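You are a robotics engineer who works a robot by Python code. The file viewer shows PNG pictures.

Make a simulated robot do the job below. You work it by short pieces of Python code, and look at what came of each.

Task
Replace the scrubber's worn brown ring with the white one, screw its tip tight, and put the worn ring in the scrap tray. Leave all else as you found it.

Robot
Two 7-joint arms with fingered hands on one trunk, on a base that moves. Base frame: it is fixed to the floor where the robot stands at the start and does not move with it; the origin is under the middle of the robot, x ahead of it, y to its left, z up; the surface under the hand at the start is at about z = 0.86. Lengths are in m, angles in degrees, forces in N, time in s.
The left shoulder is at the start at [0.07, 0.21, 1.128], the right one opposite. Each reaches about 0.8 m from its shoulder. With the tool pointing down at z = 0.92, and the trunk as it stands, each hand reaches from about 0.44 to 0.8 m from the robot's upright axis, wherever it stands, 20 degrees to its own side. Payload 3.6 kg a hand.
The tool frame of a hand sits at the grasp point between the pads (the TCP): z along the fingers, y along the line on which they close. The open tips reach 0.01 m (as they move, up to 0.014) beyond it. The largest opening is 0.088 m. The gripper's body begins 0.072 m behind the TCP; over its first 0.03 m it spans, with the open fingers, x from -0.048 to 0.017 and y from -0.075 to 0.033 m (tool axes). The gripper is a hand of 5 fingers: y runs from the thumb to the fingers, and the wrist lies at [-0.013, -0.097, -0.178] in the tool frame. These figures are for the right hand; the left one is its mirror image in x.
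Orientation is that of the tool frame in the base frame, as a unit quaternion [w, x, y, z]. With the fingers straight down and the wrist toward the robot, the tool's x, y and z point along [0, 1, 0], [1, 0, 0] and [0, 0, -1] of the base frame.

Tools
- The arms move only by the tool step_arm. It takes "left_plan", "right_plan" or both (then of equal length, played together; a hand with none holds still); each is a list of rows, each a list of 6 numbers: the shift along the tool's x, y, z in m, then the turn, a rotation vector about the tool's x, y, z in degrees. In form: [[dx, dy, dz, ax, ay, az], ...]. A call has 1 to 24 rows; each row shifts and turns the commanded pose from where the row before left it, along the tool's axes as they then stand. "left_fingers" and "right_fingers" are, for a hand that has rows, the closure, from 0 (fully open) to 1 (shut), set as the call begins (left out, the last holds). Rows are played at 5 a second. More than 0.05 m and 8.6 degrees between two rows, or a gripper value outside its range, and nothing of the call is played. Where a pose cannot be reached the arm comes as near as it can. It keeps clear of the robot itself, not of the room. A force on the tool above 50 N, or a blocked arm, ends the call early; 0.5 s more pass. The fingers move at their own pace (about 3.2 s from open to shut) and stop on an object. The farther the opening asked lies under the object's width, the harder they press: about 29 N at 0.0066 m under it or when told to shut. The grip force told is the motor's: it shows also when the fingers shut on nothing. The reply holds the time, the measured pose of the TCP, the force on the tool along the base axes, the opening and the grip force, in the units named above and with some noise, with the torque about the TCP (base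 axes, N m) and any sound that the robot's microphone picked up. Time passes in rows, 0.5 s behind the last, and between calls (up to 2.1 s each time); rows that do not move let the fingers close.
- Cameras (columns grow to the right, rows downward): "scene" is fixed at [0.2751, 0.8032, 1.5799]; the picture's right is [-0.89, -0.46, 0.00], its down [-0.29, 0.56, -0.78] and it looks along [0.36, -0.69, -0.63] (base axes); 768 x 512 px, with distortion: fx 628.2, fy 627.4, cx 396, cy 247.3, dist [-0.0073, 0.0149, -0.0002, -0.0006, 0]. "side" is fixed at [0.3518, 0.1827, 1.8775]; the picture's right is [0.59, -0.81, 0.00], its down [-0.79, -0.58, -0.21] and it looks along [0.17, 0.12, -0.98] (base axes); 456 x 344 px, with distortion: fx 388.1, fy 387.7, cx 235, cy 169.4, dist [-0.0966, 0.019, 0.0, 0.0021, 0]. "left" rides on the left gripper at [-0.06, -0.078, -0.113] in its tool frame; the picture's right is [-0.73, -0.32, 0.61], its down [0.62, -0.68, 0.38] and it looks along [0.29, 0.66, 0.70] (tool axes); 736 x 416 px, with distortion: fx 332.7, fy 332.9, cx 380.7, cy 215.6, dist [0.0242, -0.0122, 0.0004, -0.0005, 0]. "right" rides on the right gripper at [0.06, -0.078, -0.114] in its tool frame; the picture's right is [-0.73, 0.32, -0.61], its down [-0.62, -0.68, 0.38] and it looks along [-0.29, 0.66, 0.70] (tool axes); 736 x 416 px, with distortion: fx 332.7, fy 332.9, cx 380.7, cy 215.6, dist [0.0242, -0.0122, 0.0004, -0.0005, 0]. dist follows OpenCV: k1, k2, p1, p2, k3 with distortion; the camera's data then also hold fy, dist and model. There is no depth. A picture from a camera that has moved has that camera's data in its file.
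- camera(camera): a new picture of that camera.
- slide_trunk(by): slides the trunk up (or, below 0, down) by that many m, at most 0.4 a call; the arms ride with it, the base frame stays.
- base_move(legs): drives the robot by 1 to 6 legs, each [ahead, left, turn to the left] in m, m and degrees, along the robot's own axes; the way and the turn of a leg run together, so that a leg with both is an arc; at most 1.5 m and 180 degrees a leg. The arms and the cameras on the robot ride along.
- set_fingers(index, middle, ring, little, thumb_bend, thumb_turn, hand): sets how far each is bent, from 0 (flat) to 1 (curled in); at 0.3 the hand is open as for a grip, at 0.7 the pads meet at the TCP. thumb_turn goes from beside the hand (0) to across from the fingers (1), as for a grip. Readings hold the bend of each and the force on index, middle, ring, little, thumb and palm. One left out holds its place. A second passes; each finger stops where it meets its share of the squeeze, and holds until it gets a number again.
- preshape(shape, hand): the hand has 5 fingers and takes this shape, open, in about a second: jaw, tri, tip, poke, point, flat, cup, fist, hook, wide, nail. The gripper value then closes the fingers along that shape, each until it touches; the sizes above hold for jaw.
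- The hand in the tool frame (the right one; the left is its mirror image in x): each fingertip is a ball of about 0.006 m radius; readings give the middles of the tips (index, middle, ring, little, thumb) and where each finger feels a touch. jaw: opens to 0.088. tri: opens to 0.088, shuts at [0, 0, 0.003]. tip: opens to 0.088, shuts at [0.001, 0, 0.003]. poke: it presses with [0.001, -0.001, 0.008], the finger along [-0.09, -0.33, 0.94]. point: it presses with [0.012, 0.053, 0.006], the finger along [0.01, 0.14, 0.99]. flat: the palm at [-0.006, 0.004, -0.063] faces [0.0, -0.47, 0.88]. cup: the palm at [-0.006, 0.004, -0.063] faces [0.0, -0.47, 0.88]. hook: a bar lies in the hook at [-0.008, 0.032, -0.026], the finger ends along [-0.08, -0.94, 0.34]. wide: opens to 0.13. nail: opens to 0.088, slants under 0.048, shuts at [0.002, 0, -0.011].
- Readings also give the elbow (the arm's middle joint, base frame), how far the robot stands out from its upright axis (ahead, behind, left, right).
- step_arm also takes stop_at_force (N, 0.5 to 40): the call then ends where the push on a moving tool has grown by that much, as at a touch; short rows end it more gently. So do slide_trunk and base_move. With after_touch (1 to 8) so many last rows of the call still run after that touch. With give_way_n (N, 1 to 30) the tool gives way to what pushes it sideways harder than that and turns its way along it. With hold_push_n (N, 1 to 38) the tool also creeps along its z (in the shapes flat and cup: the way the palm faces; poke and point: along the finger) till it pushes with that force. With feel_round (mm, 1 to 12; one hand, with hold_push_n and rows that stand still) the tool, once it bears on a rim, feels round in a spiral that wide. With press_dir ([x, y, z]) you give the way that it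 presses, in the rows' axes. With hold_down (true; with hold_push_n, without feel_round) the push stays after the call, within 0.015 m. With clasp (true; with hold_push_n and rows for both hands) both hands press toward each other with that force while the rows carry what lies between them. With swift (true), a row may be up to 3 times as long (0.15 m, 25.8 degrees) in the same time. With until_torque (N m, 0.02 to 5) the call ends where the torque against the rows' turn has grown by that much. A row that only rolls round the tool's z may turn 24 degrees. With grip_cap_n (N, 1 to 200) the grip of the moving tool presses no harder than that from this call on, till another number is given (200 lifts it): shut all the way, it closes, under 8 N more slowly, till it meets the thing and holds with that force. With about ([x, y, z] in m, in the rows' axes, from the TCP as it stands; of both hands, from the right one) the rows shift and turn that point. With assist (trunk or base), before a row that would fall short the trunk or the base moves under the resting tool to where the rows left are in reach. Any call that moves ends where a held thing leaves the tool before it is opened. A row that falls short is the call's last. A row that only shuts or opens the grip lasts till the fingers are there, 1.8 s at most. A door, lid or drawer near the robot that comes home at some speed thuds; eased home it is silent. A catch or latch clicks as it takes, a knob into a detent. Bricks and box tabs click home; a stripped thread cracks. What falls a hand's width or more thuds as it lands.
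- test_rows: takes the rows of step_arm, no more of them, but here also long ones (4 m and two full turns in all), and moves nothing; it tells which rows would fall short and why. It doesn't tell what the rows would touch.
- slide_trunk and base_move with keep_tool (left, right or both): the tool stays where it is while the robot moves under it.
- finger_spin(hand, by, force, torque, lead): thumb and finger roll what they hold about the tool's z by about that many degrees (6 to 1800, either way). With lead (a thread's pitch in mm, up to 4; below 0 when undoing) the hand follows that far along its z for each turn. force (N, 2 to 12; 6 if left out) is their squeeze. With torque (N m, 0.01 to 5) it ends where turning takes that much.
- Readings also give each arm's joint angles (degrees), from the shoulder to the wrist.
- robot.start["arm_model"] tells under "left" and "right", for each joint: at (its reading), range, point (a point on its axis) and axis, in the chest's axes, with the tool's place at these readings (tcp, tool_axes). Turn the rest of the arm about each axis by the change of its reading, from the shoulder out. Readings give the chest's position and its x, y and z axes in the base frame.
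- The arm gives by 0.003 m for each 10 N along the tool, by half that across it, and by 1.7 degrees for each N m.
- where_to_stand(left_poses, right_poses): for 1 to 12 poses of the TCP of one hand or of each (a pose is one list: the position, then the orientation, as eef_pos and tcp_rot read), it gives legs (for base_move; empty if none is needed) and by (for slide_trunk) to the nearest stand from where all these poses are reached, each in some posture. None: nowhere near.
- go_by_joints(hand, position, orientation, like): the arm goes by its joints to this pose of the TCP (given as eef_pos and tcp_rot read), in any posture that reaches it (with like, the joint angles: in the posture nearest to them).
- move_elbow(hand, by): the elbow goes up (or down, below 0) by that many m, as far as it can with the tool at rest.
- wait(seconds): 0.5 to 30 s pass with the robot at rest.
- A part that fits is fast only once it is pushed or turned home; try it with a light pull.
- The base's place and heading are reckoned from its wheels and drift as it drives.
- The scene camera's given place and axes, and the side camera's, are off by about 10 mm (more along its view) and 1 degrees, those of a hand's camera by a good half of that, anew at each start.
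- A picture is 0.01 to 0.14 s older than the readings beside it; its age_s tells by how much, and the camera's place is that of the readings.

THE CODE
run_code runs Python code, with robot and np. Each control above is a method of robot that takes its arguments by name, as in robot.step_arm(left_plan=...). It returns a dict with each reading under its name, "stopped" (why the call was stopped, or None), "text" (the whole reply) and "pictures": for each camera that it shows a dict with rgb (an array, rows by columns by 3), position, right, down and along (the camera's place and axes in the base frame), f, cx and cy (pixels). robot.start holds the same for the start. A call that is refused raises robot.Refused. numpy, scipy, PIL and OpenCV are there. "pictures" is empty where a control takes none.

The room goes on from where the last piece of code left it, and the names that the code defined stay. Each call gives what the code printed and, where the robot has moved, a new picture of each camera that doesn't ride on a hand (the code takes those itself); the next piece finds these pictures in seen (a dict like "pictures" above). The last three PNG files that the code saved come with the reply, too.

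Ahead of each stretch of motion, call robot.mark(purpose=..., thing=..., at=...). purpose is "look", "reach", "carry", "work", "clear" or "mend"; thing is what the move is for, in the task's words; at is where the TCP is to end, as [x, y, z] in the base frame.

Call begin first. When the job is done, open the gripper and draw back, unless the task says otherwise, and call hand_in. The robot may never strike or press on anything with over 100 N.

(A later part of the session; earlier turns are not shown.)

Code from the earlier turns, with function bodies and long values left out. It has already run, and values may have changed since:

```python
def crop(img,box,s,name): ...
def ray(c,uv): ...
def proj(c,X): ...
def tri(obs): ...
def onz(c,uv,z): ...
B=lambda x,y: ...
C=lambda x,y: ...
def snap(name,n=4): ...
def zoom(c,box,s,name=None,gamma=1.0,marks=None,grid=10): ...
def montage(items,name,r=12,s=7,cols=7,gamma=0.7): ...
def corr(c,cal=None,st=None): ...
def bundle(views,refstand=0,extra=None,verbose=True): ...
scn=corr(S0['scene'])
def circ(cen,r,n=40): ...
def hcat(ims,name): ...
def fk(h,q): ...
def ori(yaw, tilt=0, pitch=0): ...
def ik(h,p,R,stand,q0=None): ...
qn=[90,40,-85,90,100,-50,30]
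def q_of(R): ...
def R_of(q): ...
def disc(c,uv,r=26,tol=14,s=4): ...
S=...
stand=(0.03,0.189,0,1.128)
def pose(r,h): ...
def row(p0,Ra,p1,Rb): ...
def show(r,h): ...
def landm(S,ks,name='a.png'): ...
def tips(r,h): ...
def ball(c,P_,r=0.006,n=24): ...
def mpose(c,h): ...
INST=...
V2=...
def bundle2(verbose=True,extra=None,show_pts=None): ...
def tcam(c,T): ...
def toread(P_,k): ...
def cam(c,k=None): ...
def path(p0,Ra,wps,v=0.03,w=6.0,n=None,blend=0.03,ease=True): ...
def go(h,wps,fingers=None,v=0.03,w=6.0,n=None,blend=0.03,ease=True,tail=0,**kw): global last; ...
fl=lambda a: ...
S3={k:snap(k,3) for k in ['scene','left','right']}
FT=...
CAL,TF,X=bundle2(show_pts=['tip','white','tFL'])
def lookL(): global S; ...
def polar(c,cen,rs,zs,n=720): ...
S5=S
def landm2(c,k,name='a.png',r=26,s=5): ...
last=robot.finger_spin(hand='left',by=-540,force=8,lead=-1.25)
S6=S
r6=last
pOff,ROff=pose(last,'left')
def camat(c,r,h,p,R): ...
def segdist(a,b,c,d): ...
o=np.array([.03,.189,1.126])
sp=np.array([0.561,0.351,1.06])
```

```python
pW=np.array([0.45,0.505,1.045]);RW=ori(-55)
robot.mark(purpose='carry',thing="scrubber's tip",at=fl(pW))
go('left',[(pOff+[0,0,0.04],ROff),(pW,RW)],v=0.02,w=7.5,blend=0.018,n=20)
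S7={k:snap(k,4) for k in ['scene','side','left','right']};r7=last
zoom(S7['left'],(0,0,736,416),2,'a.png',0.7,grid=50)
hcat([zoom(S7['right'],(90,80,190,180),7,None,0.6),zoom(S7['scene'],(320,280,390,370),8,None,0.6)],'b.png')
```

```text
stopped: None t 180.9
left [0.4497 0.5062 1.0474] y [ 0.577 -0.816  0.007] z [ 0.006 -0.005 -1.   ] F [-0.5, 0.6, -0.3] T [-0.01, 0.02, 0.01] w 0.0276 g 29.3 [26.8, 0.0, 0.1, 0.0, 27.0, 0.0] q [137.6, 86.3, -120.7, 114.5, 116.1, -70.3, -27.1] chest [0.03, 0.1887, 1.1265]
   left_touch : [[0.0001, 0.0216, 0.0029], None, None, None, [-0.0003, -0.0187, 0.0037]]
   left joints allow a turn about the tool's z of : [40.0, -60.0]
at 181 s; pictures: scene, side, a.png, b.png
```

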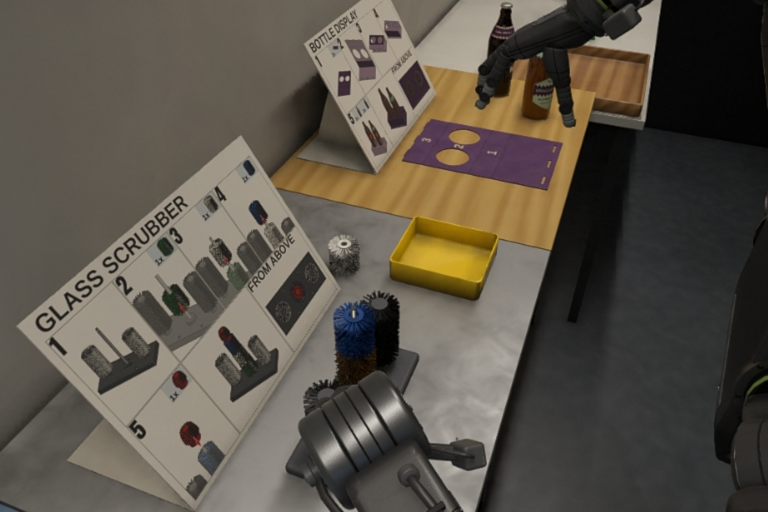

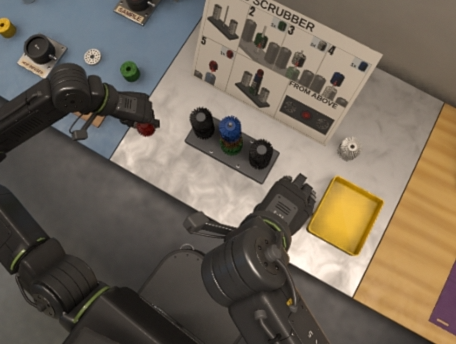

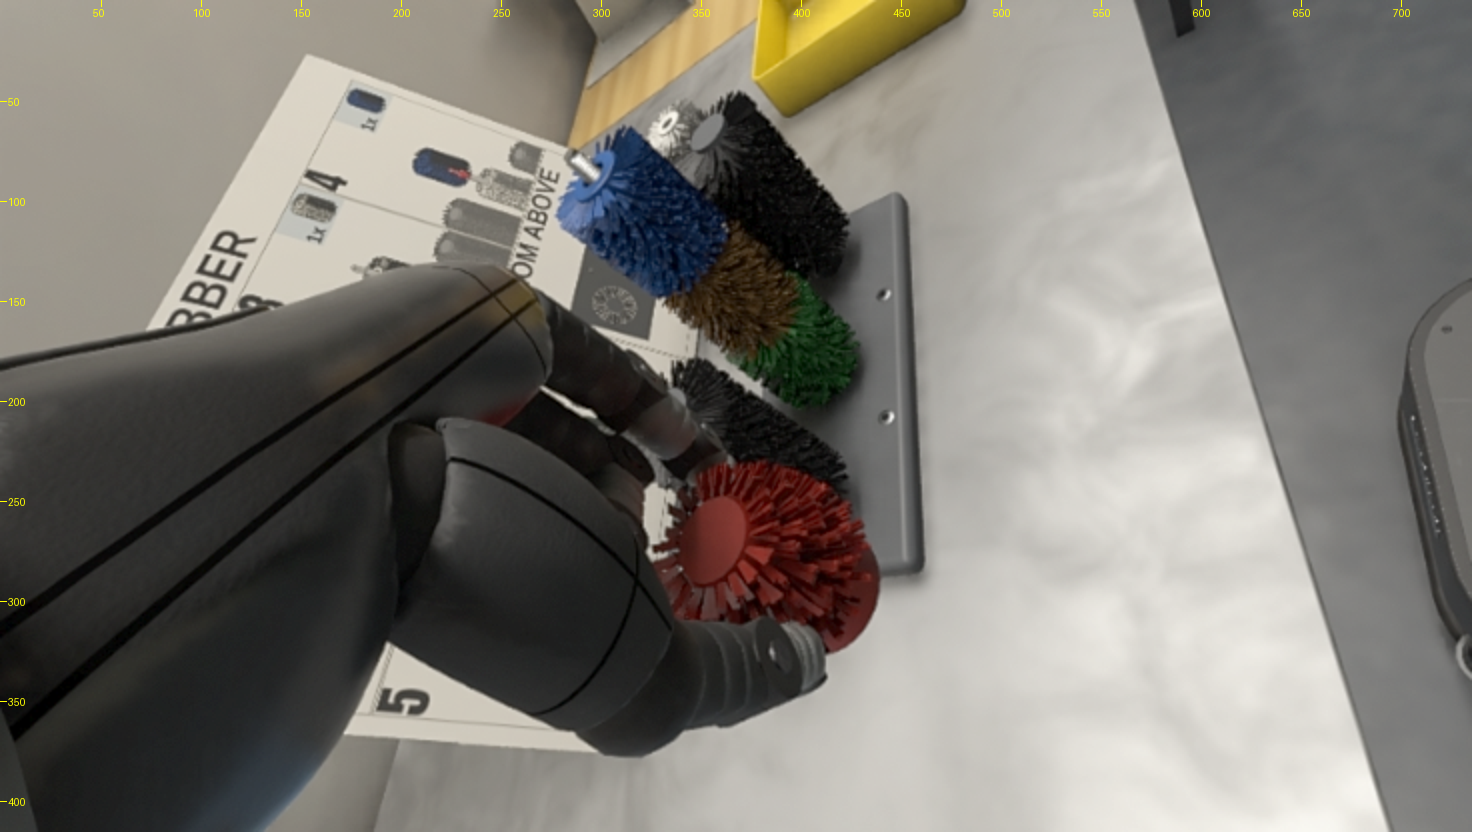

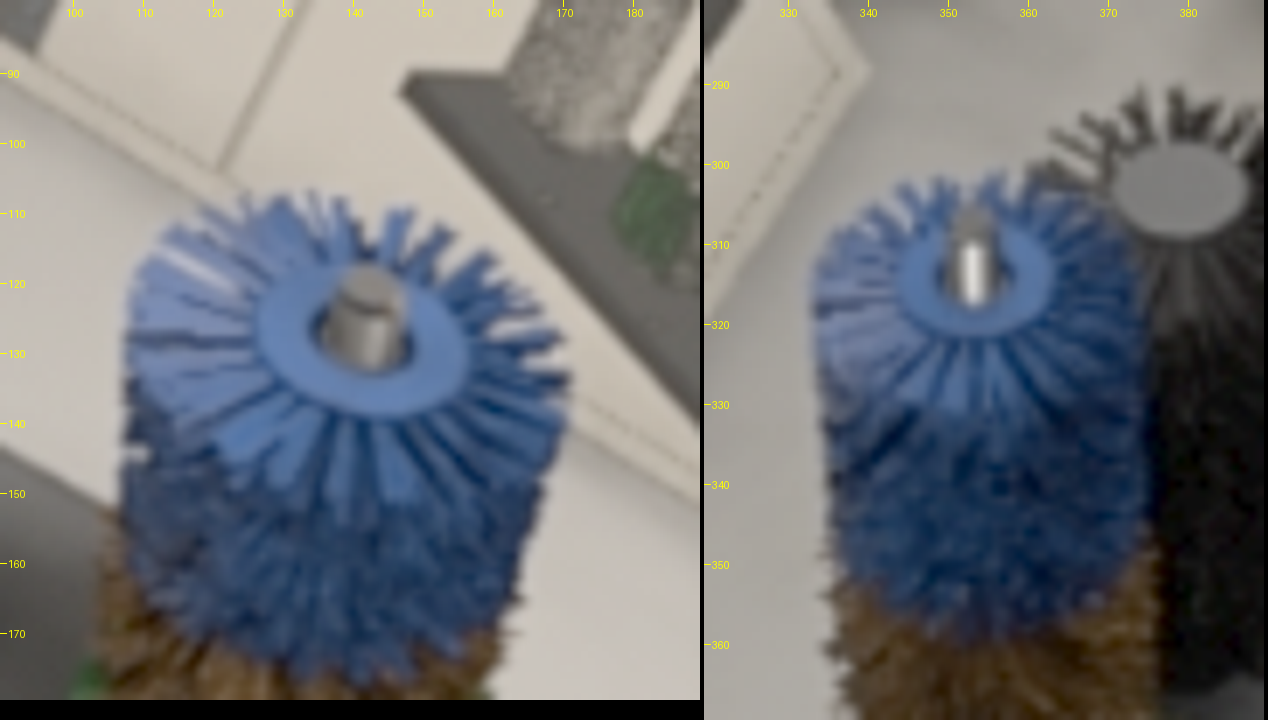

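```python
INST['L7']=('left',*pose(last,'left'),1);TF['L7']=TF['L3']
INST['R7']=('right',*pose(last,'right'),1);TF['R7']=TF['R1']
o7={'bR':disc(S7['left'],(353,66))[0],'cTR':(152.8,26.5),'s1':(442.6,207.9),'s2':(441.2,146.6),'white':(333.5,61.5),'sp':(285.0,76.8),'hub':(296.5,87.0)}
o7r={'bL':disc(S7['right'],(48,107))[0],'bR':disc(S7['right'],(210,199))[0],'sp':(142.2,120.3),'hub':(141.0,128.0),'white':(343.4,218.9),'cTR':(411.1,82.5)}
o5={'bR':disc(S5['left'],(631,357),r=44,tol=22)[0],'cBL':(383.0,214.4),'s1':(468.1,375.8),'s2':(569.3,410.2)}
montage([(S7['left'],v,k) for k,v in o7.items()]+[(S7['right'],v,k) for k,v in o7r.items()],'a.png',r=16,s=7,cols=5)
montage([(S5['left'],v,k) for k,v in o5.items()],'b.png',r=40,s=4,cols=5)
```

```text
at 181 s; pictures: a.png, b.png
```

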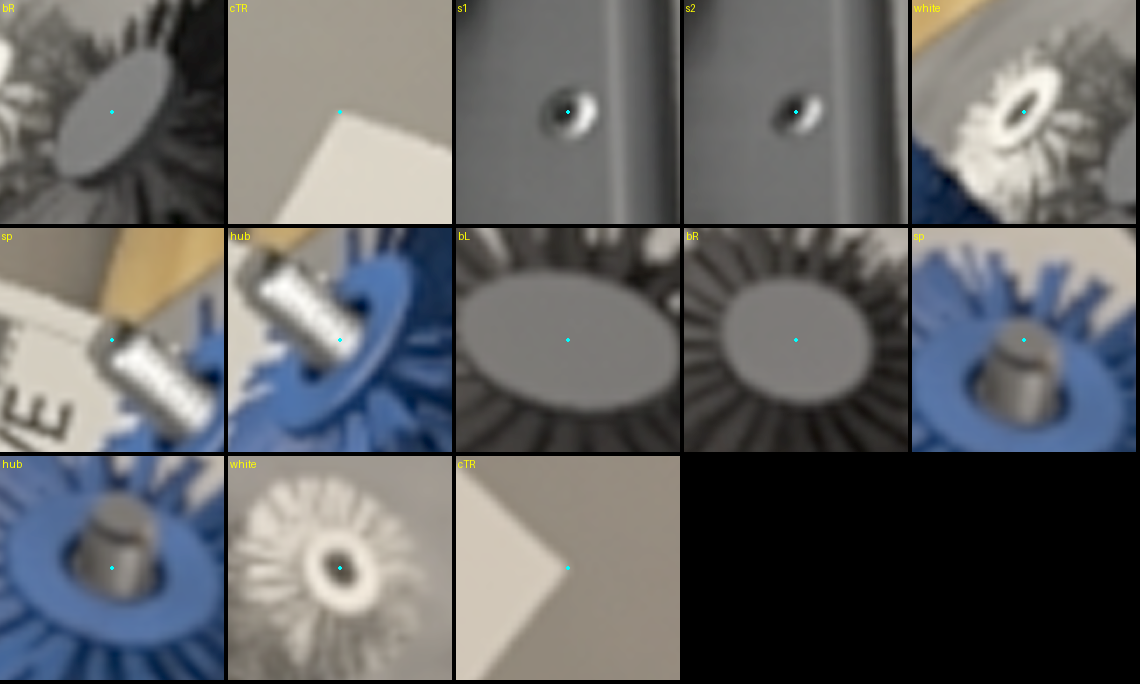

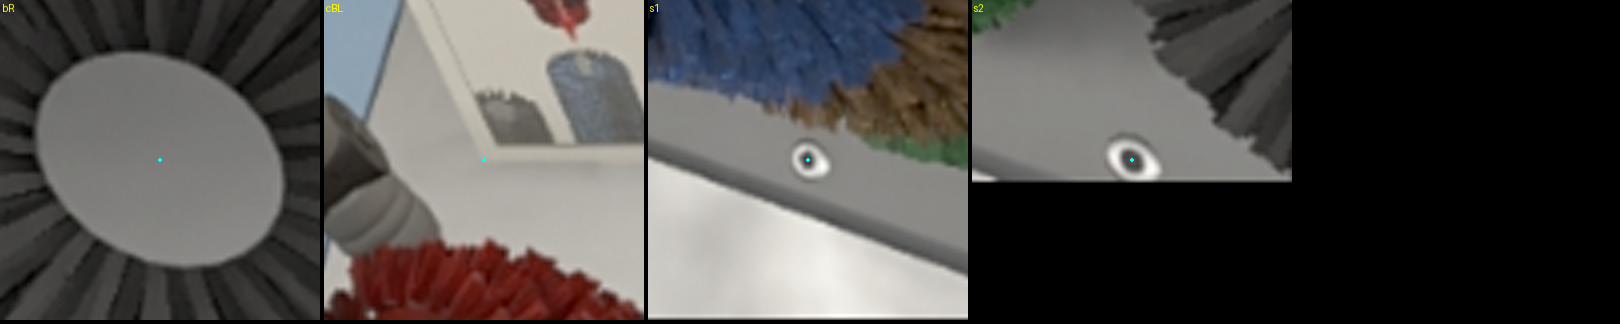

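```python
o7['s1']=(442.3,207.9);o7['s2']=(440.9,146.6);o7['cTR']=(152.9,26.1);o7['white']=(333.3,61.3);o7['sp']=(285.2,76.9)
V2+=[(S7['left'],o7,'L7'),(S7['right'],o7r,'R7'),(S5['left'],o5,'L5'),(S7['scene'],{'sp':(353.0,307.3),'hub':(353.4,314.2),'bR':disc(S7['scene'],(379,303))[0]},None)]
ex=lambda X:list((X['sp'][:2]-X['tip'][:2])/0.0002)
CAL,TF,X=bundle2(extra=ex,show_pts=['tip','white','tFL','sp','hub','bR','s1'])
RR=ori(15,30)
p,R=pose(last,'right')
sp=X['sp']
wps=[([sp[0],sp[1],1.11],RR),([sp[0],sp[1],0.985],RR),([sp[0],sp[1],1.13],RR),([0.52,0.16,1.08],RR),([0.52,0.16,0.905],RR),([0.585,0.01,1.0],RR),([0.585,0.01,0.905],RR),([0.735,0.097,1.0],RR),([0.735,0.097,0.905],RR)]
rows=[]
for a,b in wps: rows.append(row(p,R,a,b));p,R=np.array(a),b
print(robot.test_rows(right_plan=rows)['text'])
```

```text
cost 51.85330517609409 305 138 max 2.6848564061917357 35
scene [-2.1 -1.6 -4.1] [-0.06  0.3  -0.54]
side [ 6.2  1.3 12.9] [-0.4  -0.57 -0.05]
left [2.9 1.3 3.9] [ 0.2   0.34 -0.2 ]
right [4.  1.3 6.2] [-0.08 -0.22  0.31]
left [-0.1  0.6  0.4] [-0.09  0.01  0.03]
right [-0.2 -0.5  0. ] [ 0.06 -0.   -0.02]
L0 [-0.2 -0.2 -0.3] [ 0.02 -0.03 -0.  ]
R0 [ 0.2  0.2 -0.3] [ 0.03 -0.02 -0.01]
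L1 [ 0.1  0.1 -0.5] [ 0.08 -0.02 -0.05]
R1 [ 0.3 -0.2 -0.2] [-0.04  0.01  0.02]
L2 [ 0.2 -0.8  0.5] [ 0.01 -0.01 -0.03]
L3 [ 0.2  0.  -0.1] [-0.04 -0.07  0.02]
L5 [-0.6  0.6 -0.1] [-0.07  0.03 -0.01]
L7 [0.4 0.5 0.4] [-0.03  0.1   0.08]
R7 [-0.5 -0.1  0.5] [ 0.03  0.   -0.01]
[-0.00059527 -0.00271044  0.00106489]
bR [0.5706 0.2691 0.9947] [1.6 1.5 1.6]
hub [0.5606 0.3506 1.0502] [1.5 1.5 1.6]
s1 [0.5181 0.3858 0.8779] [1.6 1.5 1.8]
sp [0.5605 0.3508 1.0619] [1.5 1.5 1.6]
tFL [0.3392 0.5992 0.86  ] [1.8 1.8 2.3]
tip [0.5605 0.3508 1.0929] [1.5 1.5 1.6]
white [0.7347 0.0964 0.9148] [1.9 1.7 1.9]
every row is in reach
right fingertips at the last pose, as now bent (base frame): [[0.78, 0.114, 0.909], [0.784, 0.103, 0.901], [0.788, 0.09, 0.896], [0.791, 0.071, 0.904], [0.686, 0.084, 0.906]]
at 181 s; pictures: scene, side
```

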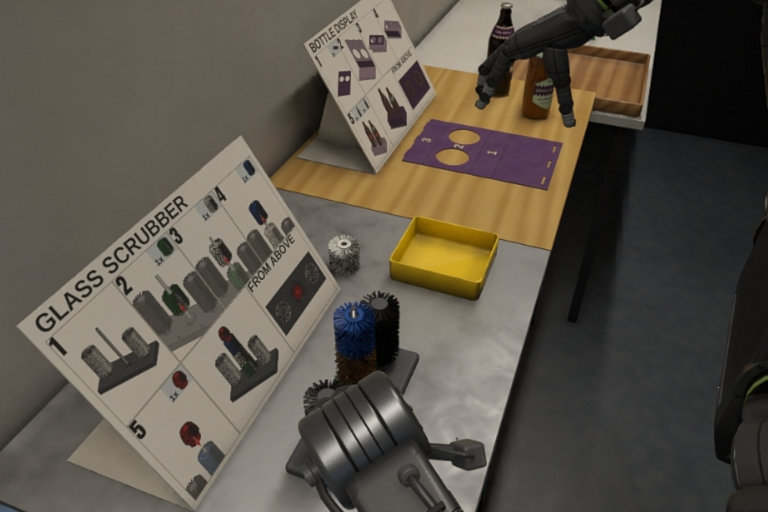

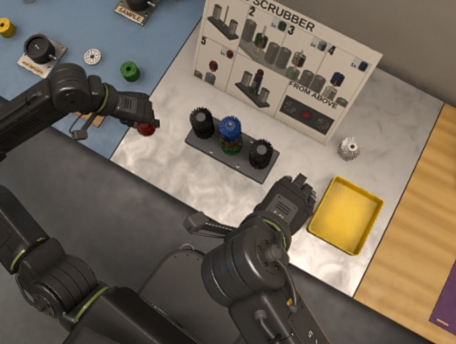

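```python
spR=toread(X['sp'],'R7')
robot.mark(purpose='reach',thing='blue ring',at=fl([spR[0],spR[1],1.039]))
last=robot.preshape(shape='tri',hand='right');print(last['right_fingertips'],last['right_bend'])
go('right',[([spR[0],spR[1]-0.005,1.14],RR),([spR[0],spR[1],1.095],RR)],fingers=0.18,v=0.035,blend=0.04)
print(last['right_fingertips']);show(last,'left')
def lookR(n=3):
    global S
    S={k:snap(k,n) for k in ['scene','left','right']}
    zoom(S['right'],(0,0,736,416),2,'a.png',0.7,grid=50)
    hcat([zoom(S['left'],(200,0,420,200),5,None,0.6),zoom(S['scene'],(290,230,430,390),6,None,0.6)],'b.png')
    return S
S8=lookR();r8=last
INST['R8']=('right',*pose(last,'right'),1);TF['R8']=TF['R7']
landm2(S8['right'],'R8','c.png')
```

```text
[[0.0071, 0.0487, 0.0009], [-0.0074, 0.0507, 0.0025], [-0.0227, -0.0059, -0.0423], [-0.0306, -0.0071, -0.0471], [-0.0002, -0.0502, 0.0012]] [0.31, 0.3, 0.92, 0.93, 0.3, 0.97]
stopped: None t 185.5
right [0.5613 0.35   1.097 ] y [0.965 0.26  0.003] z [-0.128  0.484 -0.865] F [1.2, 0.7, 0.0] T [-0.01, 0.04, 0.02] w 0.0722 g 0.0 [0.0, 0.1, 0.0, 0.0, 0.0, 0.0] q [126.3, 5.9, -114.9, 85.7, 104.7, -33.4, 77.0] chest [0.032, 0.1894, 1.1262]
   left_touch : [[0.0004, 0.0219, 0.0032], None, None, None, [0.0012, -0.0193, 0.0032]]
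   right joints allow a turn about the tool's z of : [70.0, -100.0]
[[0.0074, 0.0423, 0.0031], [-0.0074, 0.0423, 0.0032], [-0.0218, -0.0055, -0.0464], [-0.0303, -0.0074, -0.0532], [-0.0002, -0.0417, 0.003]]
stopped: None t 185.5
left [0.4498 0.5063 1.0474] y [ 0.579 -0.815  0.007] z [ 0.006 -0.004 -1.   ] F [-0.5, 0.6, -0.5] T [0.01, 0.02, 0.0] w 0.0277 g 29.4 [26.4, 0.1, 0.0, 0.1, 26.5, 0.0] q [137.7, 86.3, -120.7, 114.7, 116.0, -70.4, -26.8] chest [0.032, 0.1894, 1.1262]
   left_touch : [[0.0004, 0.0219, 0.0032], None, None, None, [0.0012, -0.0193, 0.0032]]
   right joints allow a turn about the tool's z of : [70.0, -100.0]
bL [248.2 296.3]
cBL [255.3 222.7]
cBR [576.4 397.5]
hub [357.7 321.5]
sp [359.8 312. ]
tip [367.4 281.2]
white [669.6 400.4]
at 185 s; pictures: scene, side, a.png, b.png, c.png
```

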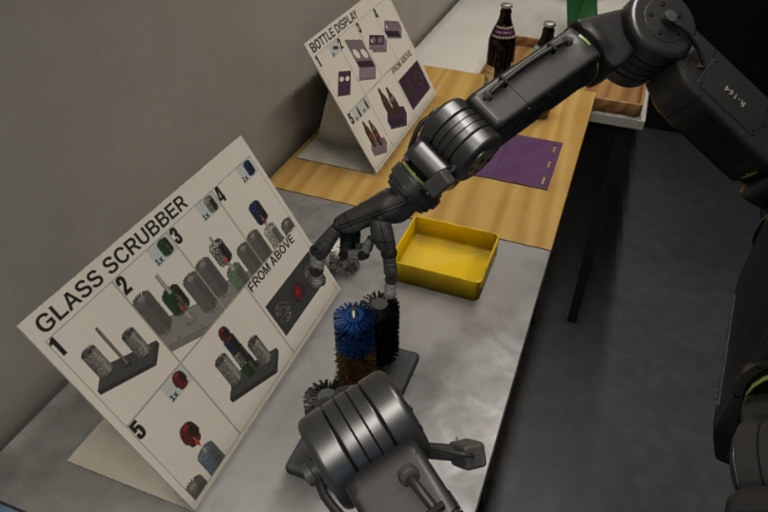

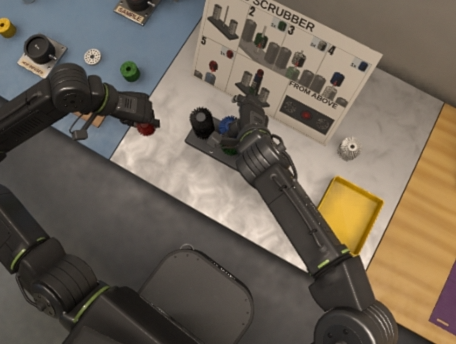

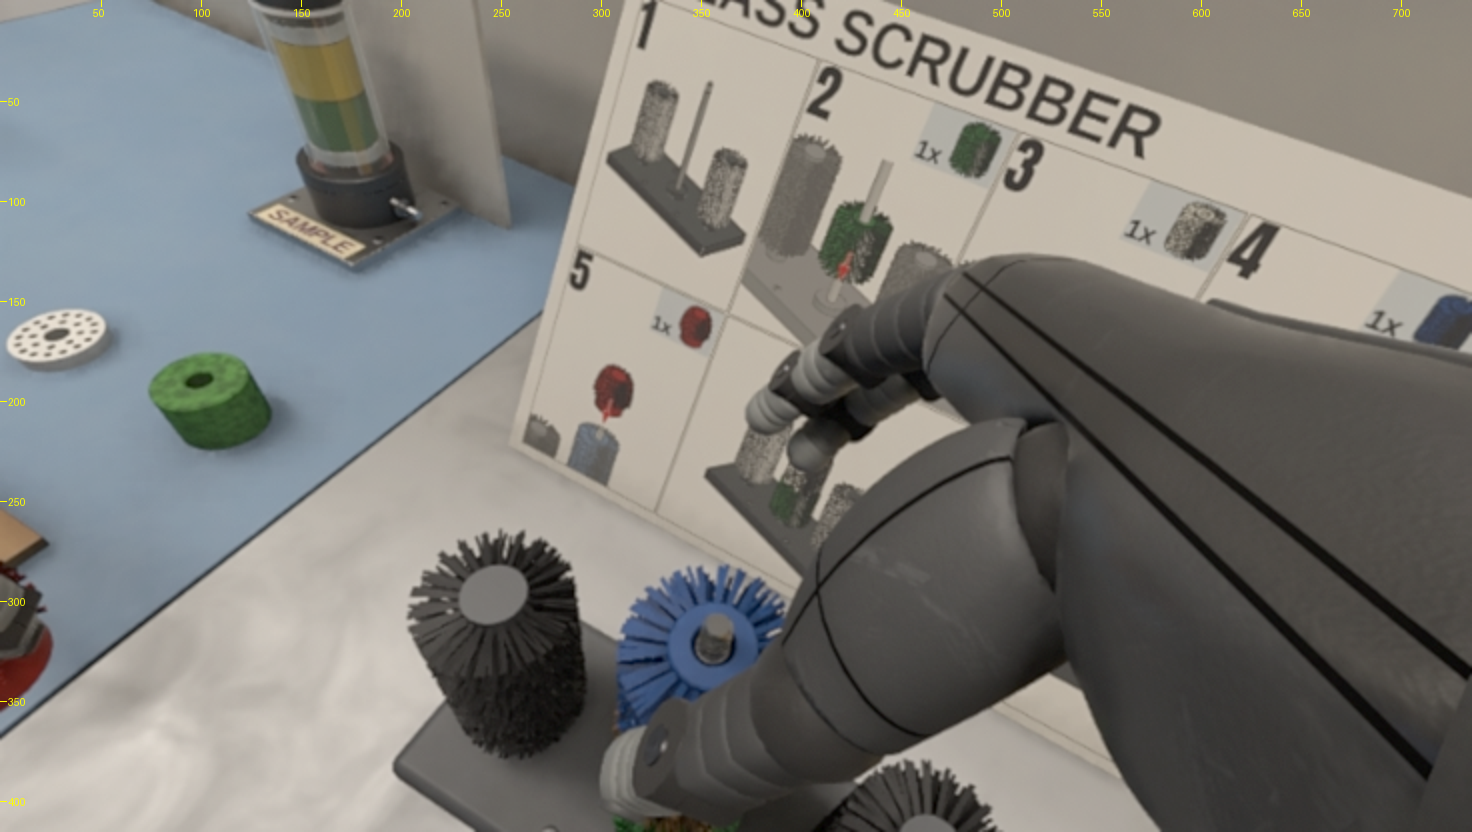

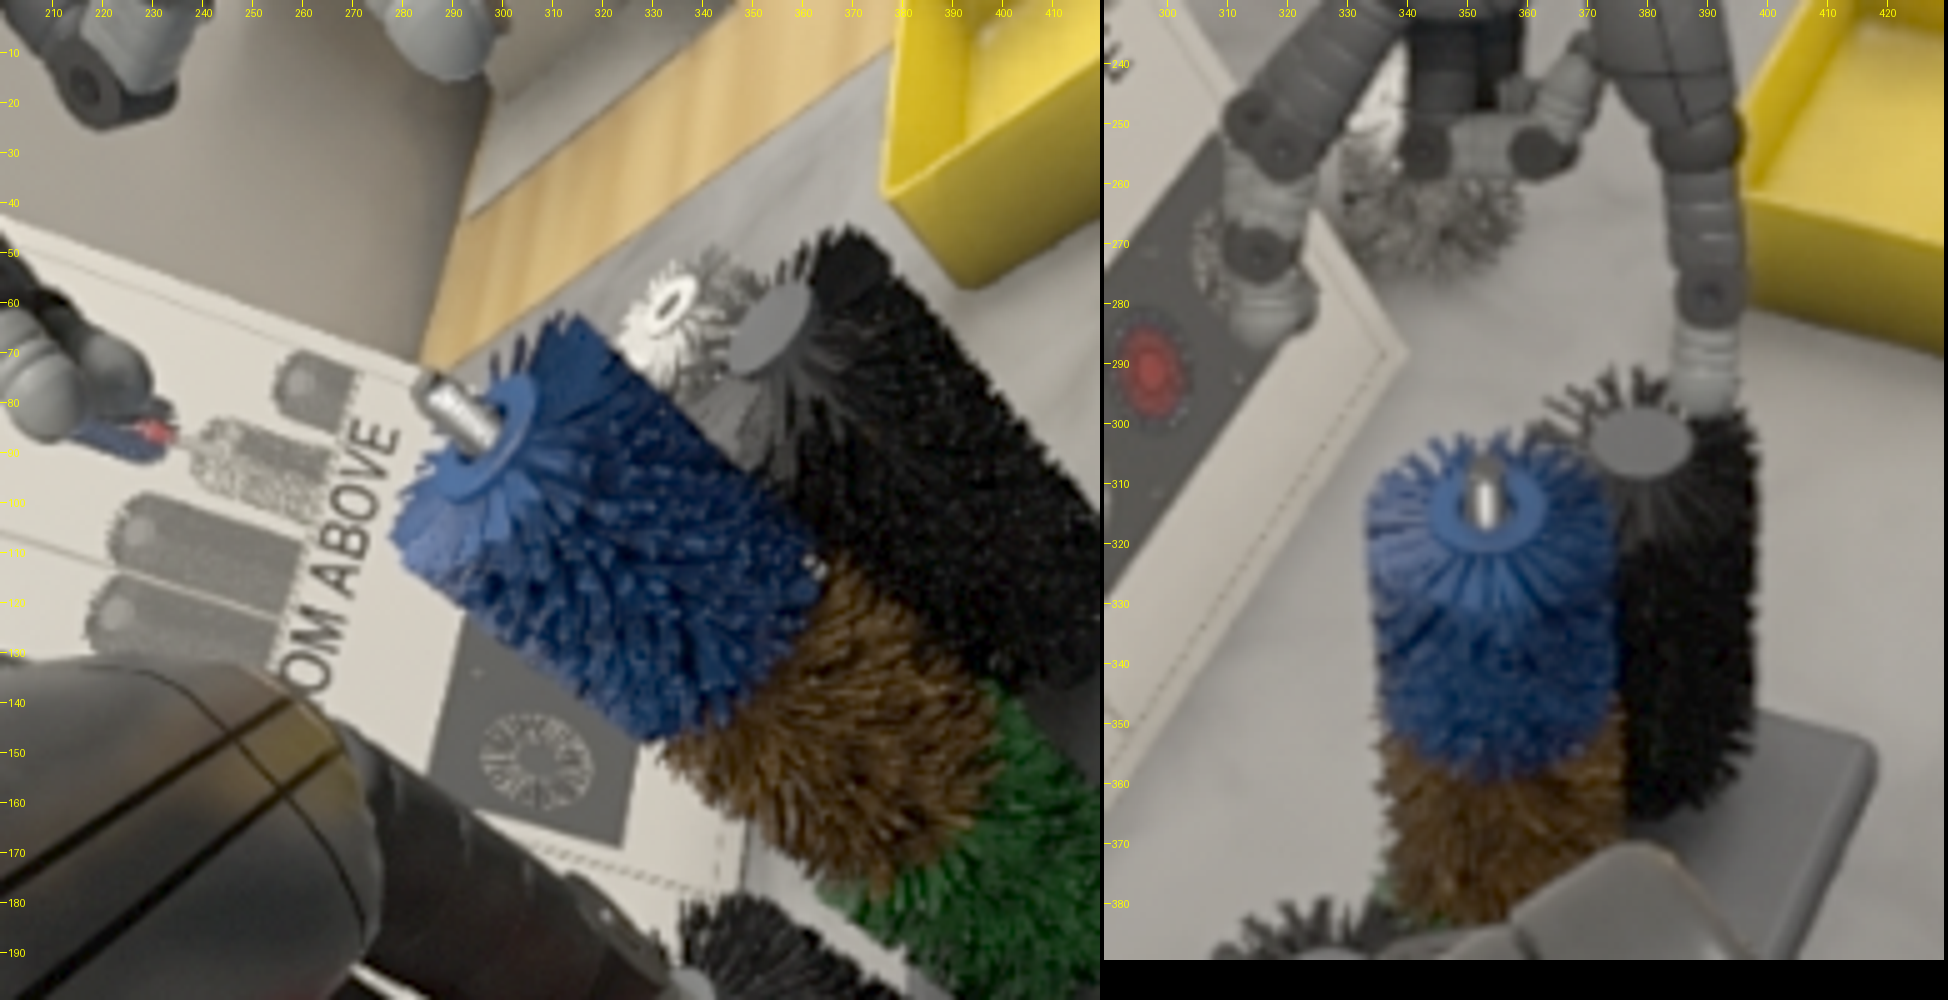

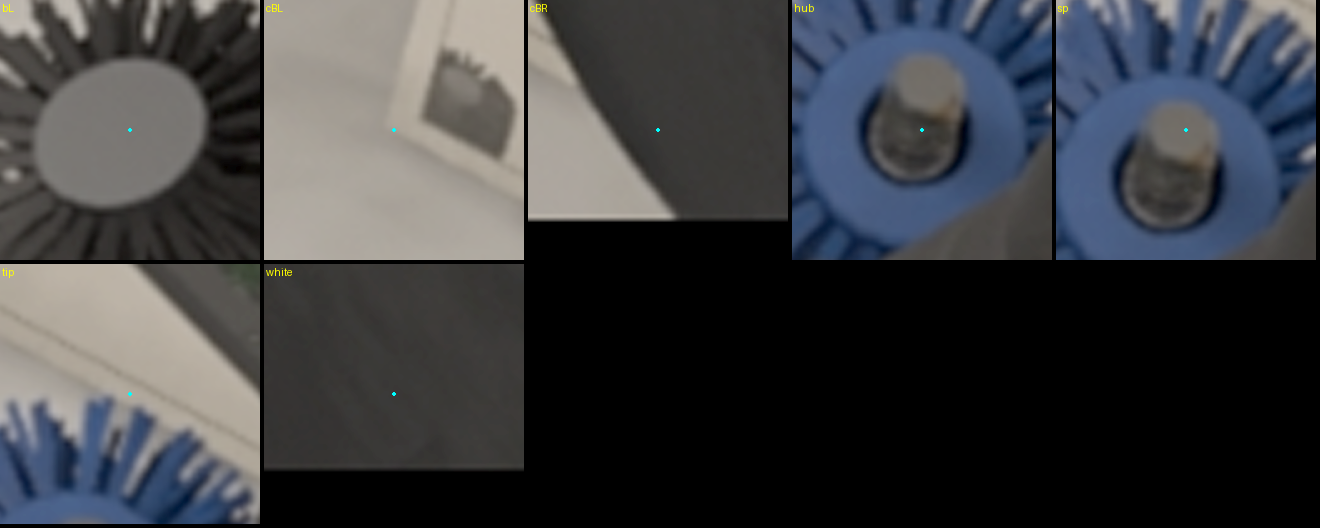

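```python
V2.append((S8['right'],{'bL':disc(S8['right'],(246,297))[0],'cBL':(253.4,223.0),'hub':(356.2,322.2),'sp':(358.8,312.0)},'R8'))
tr8=tips(last,'right')
FT+=[(S8['right'],'R8',tr8[0],'R8',(383.5,205.8),1.2),(S8['right'],'R8',tr8[1],'R8',(404,225),1.2),(S8['scene'],None,tr8[4],'R8',(389.4,294.0),1.0),(S8['scene'],None,tr8[0],'R8',(315.5,283),1.0),(S8['left'],'L7',tr8[0],'R8',(209,80.5),1.5),(S8['left'],'L7',tr8[4],'R8',(289,7),1.5)]
CAL,TF,X=bundle2(extra=ex,verbose=False)
spR=toread(X['sp'],'R8');print(X['sp'],spR,toread(X['hub'],'R8'),toread(X['white'],'R8'))
lat=np.array([-np.sin(np.radians(15)),np.cos(np.radians(15)),0]);fwd=np.array([lat[1],-lat[0],0])
gB=np.array([spR[0],spR[1],toread(X['hub'],'R8')[2]-0.017])-0.0016*lat
p,R=pose(last,'right');rows=path(p,R,[(gB,RR)],v=0.02)
last=robot.step_arm(right_plan=rows,left_plan=[[0]*6]*len(rows),grip_cap_n=12);show(last,'right');show(last,'left');print(gB)
S9=lookR();r9=last
```

```text
[0.56084215 0.35077652 1.06213655] [0.56109746 0.35131091 1.06254904] [0.56095953 0.35120118 1.05089315] [0.73594012 0.09778044 0.91587571]
stopped: None t 187.1
right [0.5576 0.3498 1.0349] y [0.966 0.26  0.002] z [-0.129  0.486 -0.864] F [0.4, 0.5, -0.4] T [0.0, 0.01, -0.01] w 0.0722 g 0.1 [0.0, 0.0, 0.0, 0.1, 0.0, 0.1] q [120.7, 5.5, -117.6, 89.4, 90.1, -29.1, 88.6] chest [0.0321, 0.1893, 1.1259]
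   left_touch : [[0.0012, 0.0195, 0.0033], None, None, None, [0.0003, -0.0195, 0.003]]
   left joints allow a turn about the tool's z of : [40.0, -60.0]
   right joints allow a turn about the tool's z of : [70.0, -110.0]
stopped: None t 187.1
left [0.4498 0.5062 1.0474] y [ 0.579 -0.815  0.007] z [ 0.006 -0.004 -1.   ] F [-0.1, -0.1, -0.3] T [0.0, 0.01, -0.04] w 0.0318 g 12.5 [11.5, 0.0, 0.0, 0.0, 11.5, 0.1] q [137.8, 86.3, -120.7, 114.7, 116.0, -70.4, -26.8] chest [0.0321, 0.1893, 1.1259]
   left_touch : [[0.0012, 0.0195, 0.0033], None, None, None, [0.0003, -0.0195, 0.003]]
   left joints allow a turn about the tool's z of : [40.0, -60.0]
   right joints allow a turn about the tool's z of : [70.0, -110.0]
[0.56151157 0.34976543 1.03389315]
at 187 s; pictures: scene, side, a.png, b.png
```

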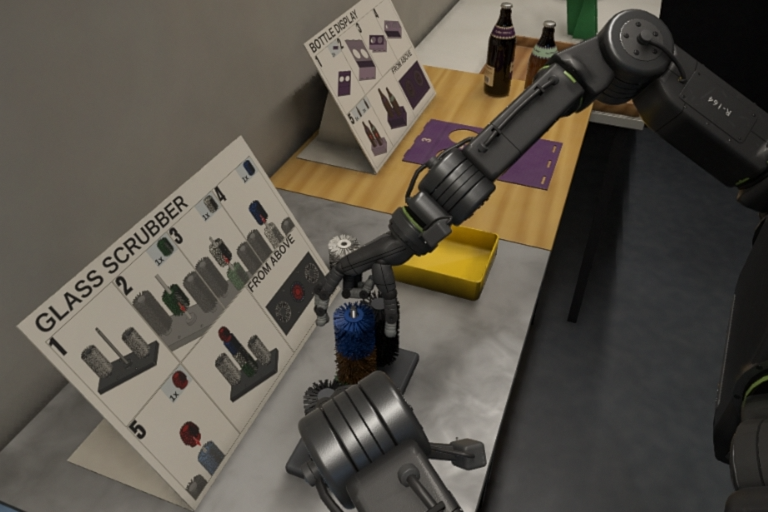

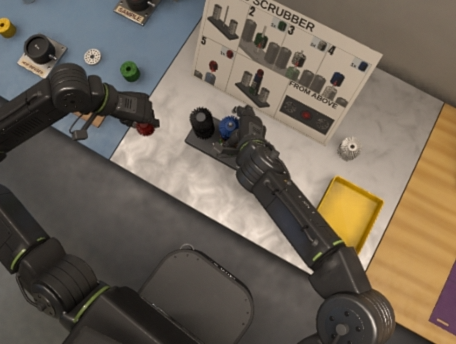

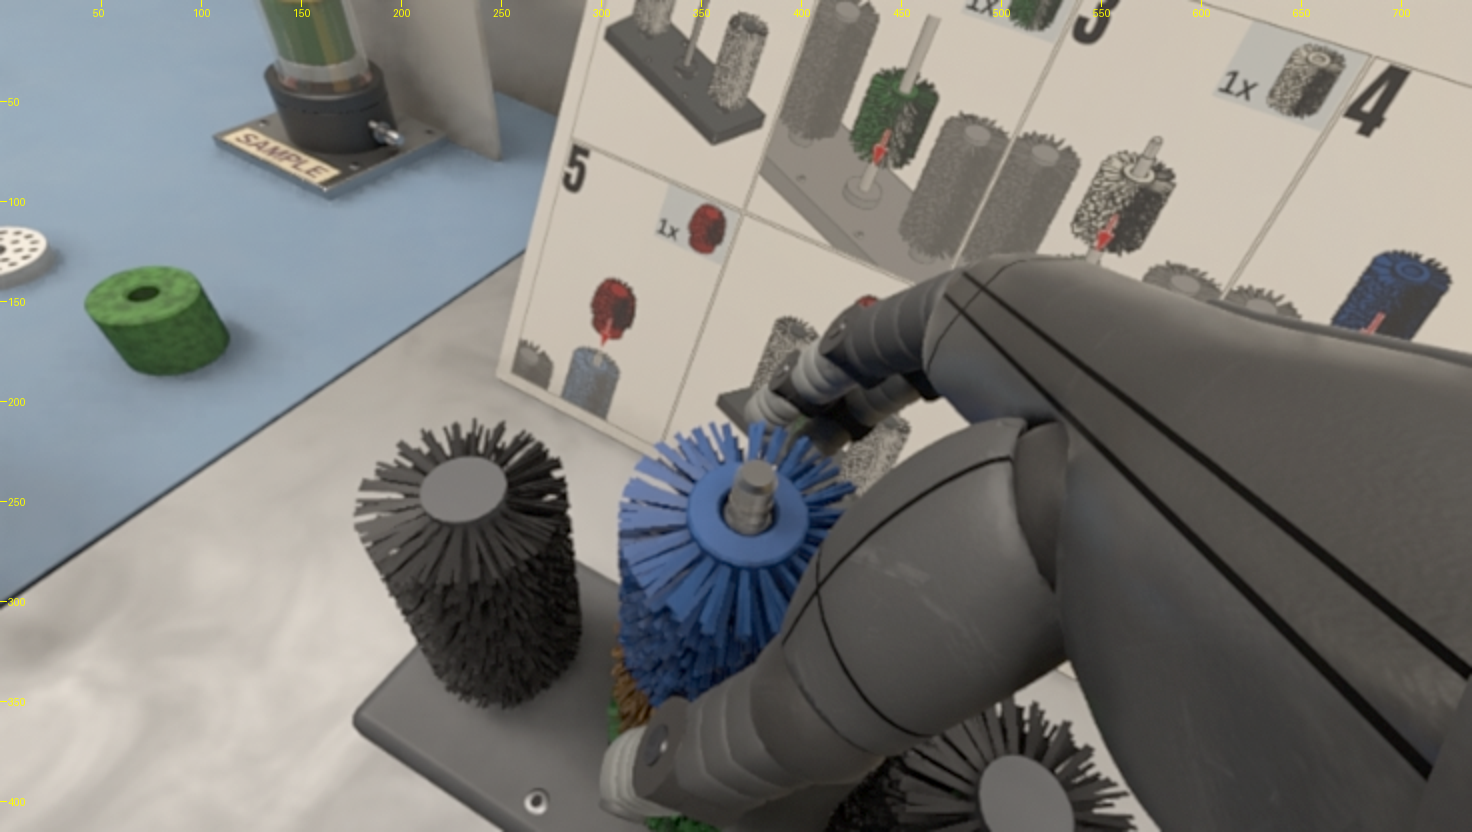

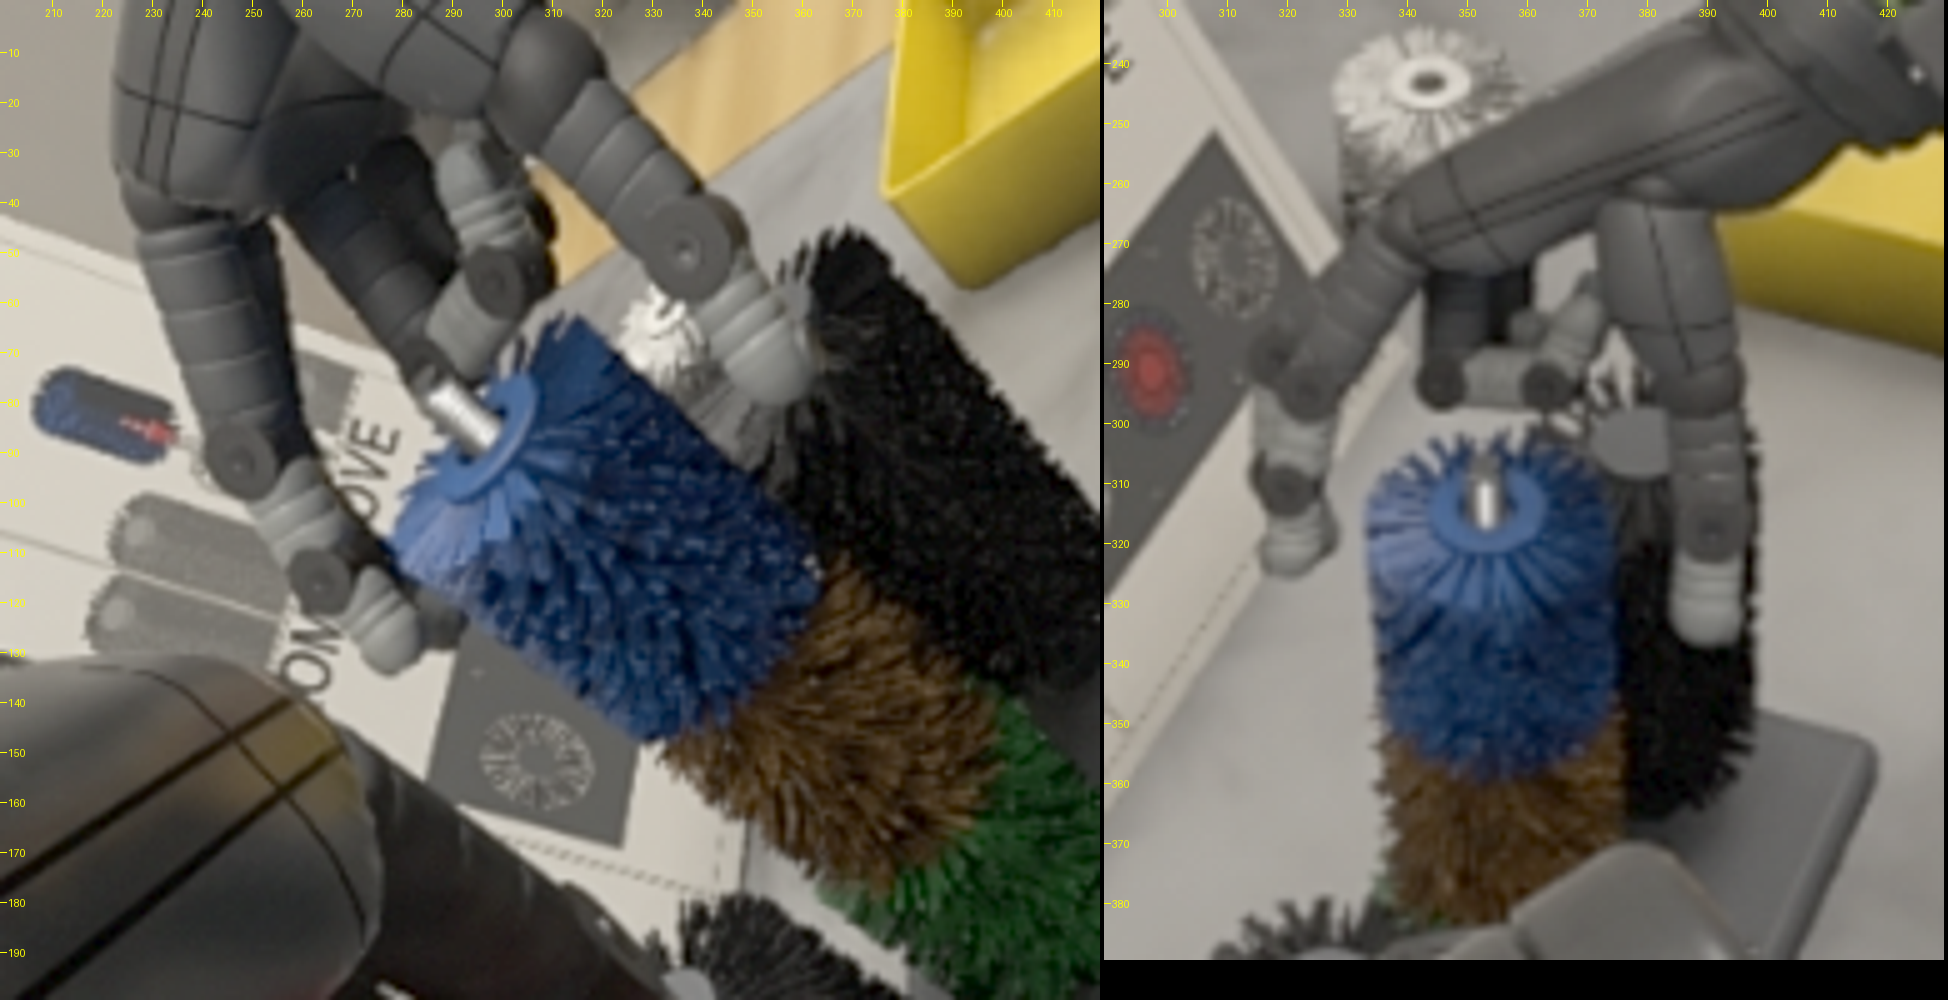

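```python
for S_,r_ in ((S8,r8),(S9,r9)):
    p,R=pose(r_,'right');print(R.T@(S_['right']['position']-p))
print(proj(cam(S9['right'],'R8'),[X['sp'],X['hub']]))
go('right',[(gB,RR)],fingers=1.0,n=2,tail=6,grip_cap_n=12)
print(last['right_fingertips'])
S10=lookR();r10=last
zoom(S10['right'],(280,170,480,400),5,'a.png',0.6)
```

```text
[ 0.05937254 -0.07813781 -0.11359236]
[ 0.05949436 -0.07607502 -0.11443602]
[[378.74625433 235.3165378 ]
 [374.25086451 253.55641661]]
stopped: None t 189.3
right [0.5634 0.3493 1.0321] y [ 0.965  0.261 -0.009] z [-0.138  0.481 -0.866] F [0.4, -0.3, -0.6] T [-0.01, -0.02, -0.02] w 0.0413 g 12.8 [6.2, 5.9, 0.0, 0.0, 11.3, 0.1] q [119.7, 5.4, -117.2, 88.0, 91.7, -29.8, 86.2] chest [0.0324, 0.1893, 1.1259]
   left_mean force : [0.12, 0.05, -0.13]
   left_touch : [[0.0007, 0.0193, 0.0033], None, None, None, [0.0017, -0.0209, 0.0024]]
   right_mean force : [0.33, 0.26, 0.21]
   right_touch : [[0.0068, 0.0207, 0.003], [-0.0057, 0.021, 0.0042], None, None, [0.0, -0.0266, 0.0021]]
   right joints allow a turn about the tool's z of : [70.0, -100.0]
[[0.0072, 0.0253, 0.0029], [-0.0071, 0.0249, 0.0031], [-0.0212, -0.0061, -0.0494], [-0.0298, -0.0065, -0.054], [-0.0002, -0.0307, 0.0022]]
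at 189 s; pictures: scene, side, b.png, a.png
```

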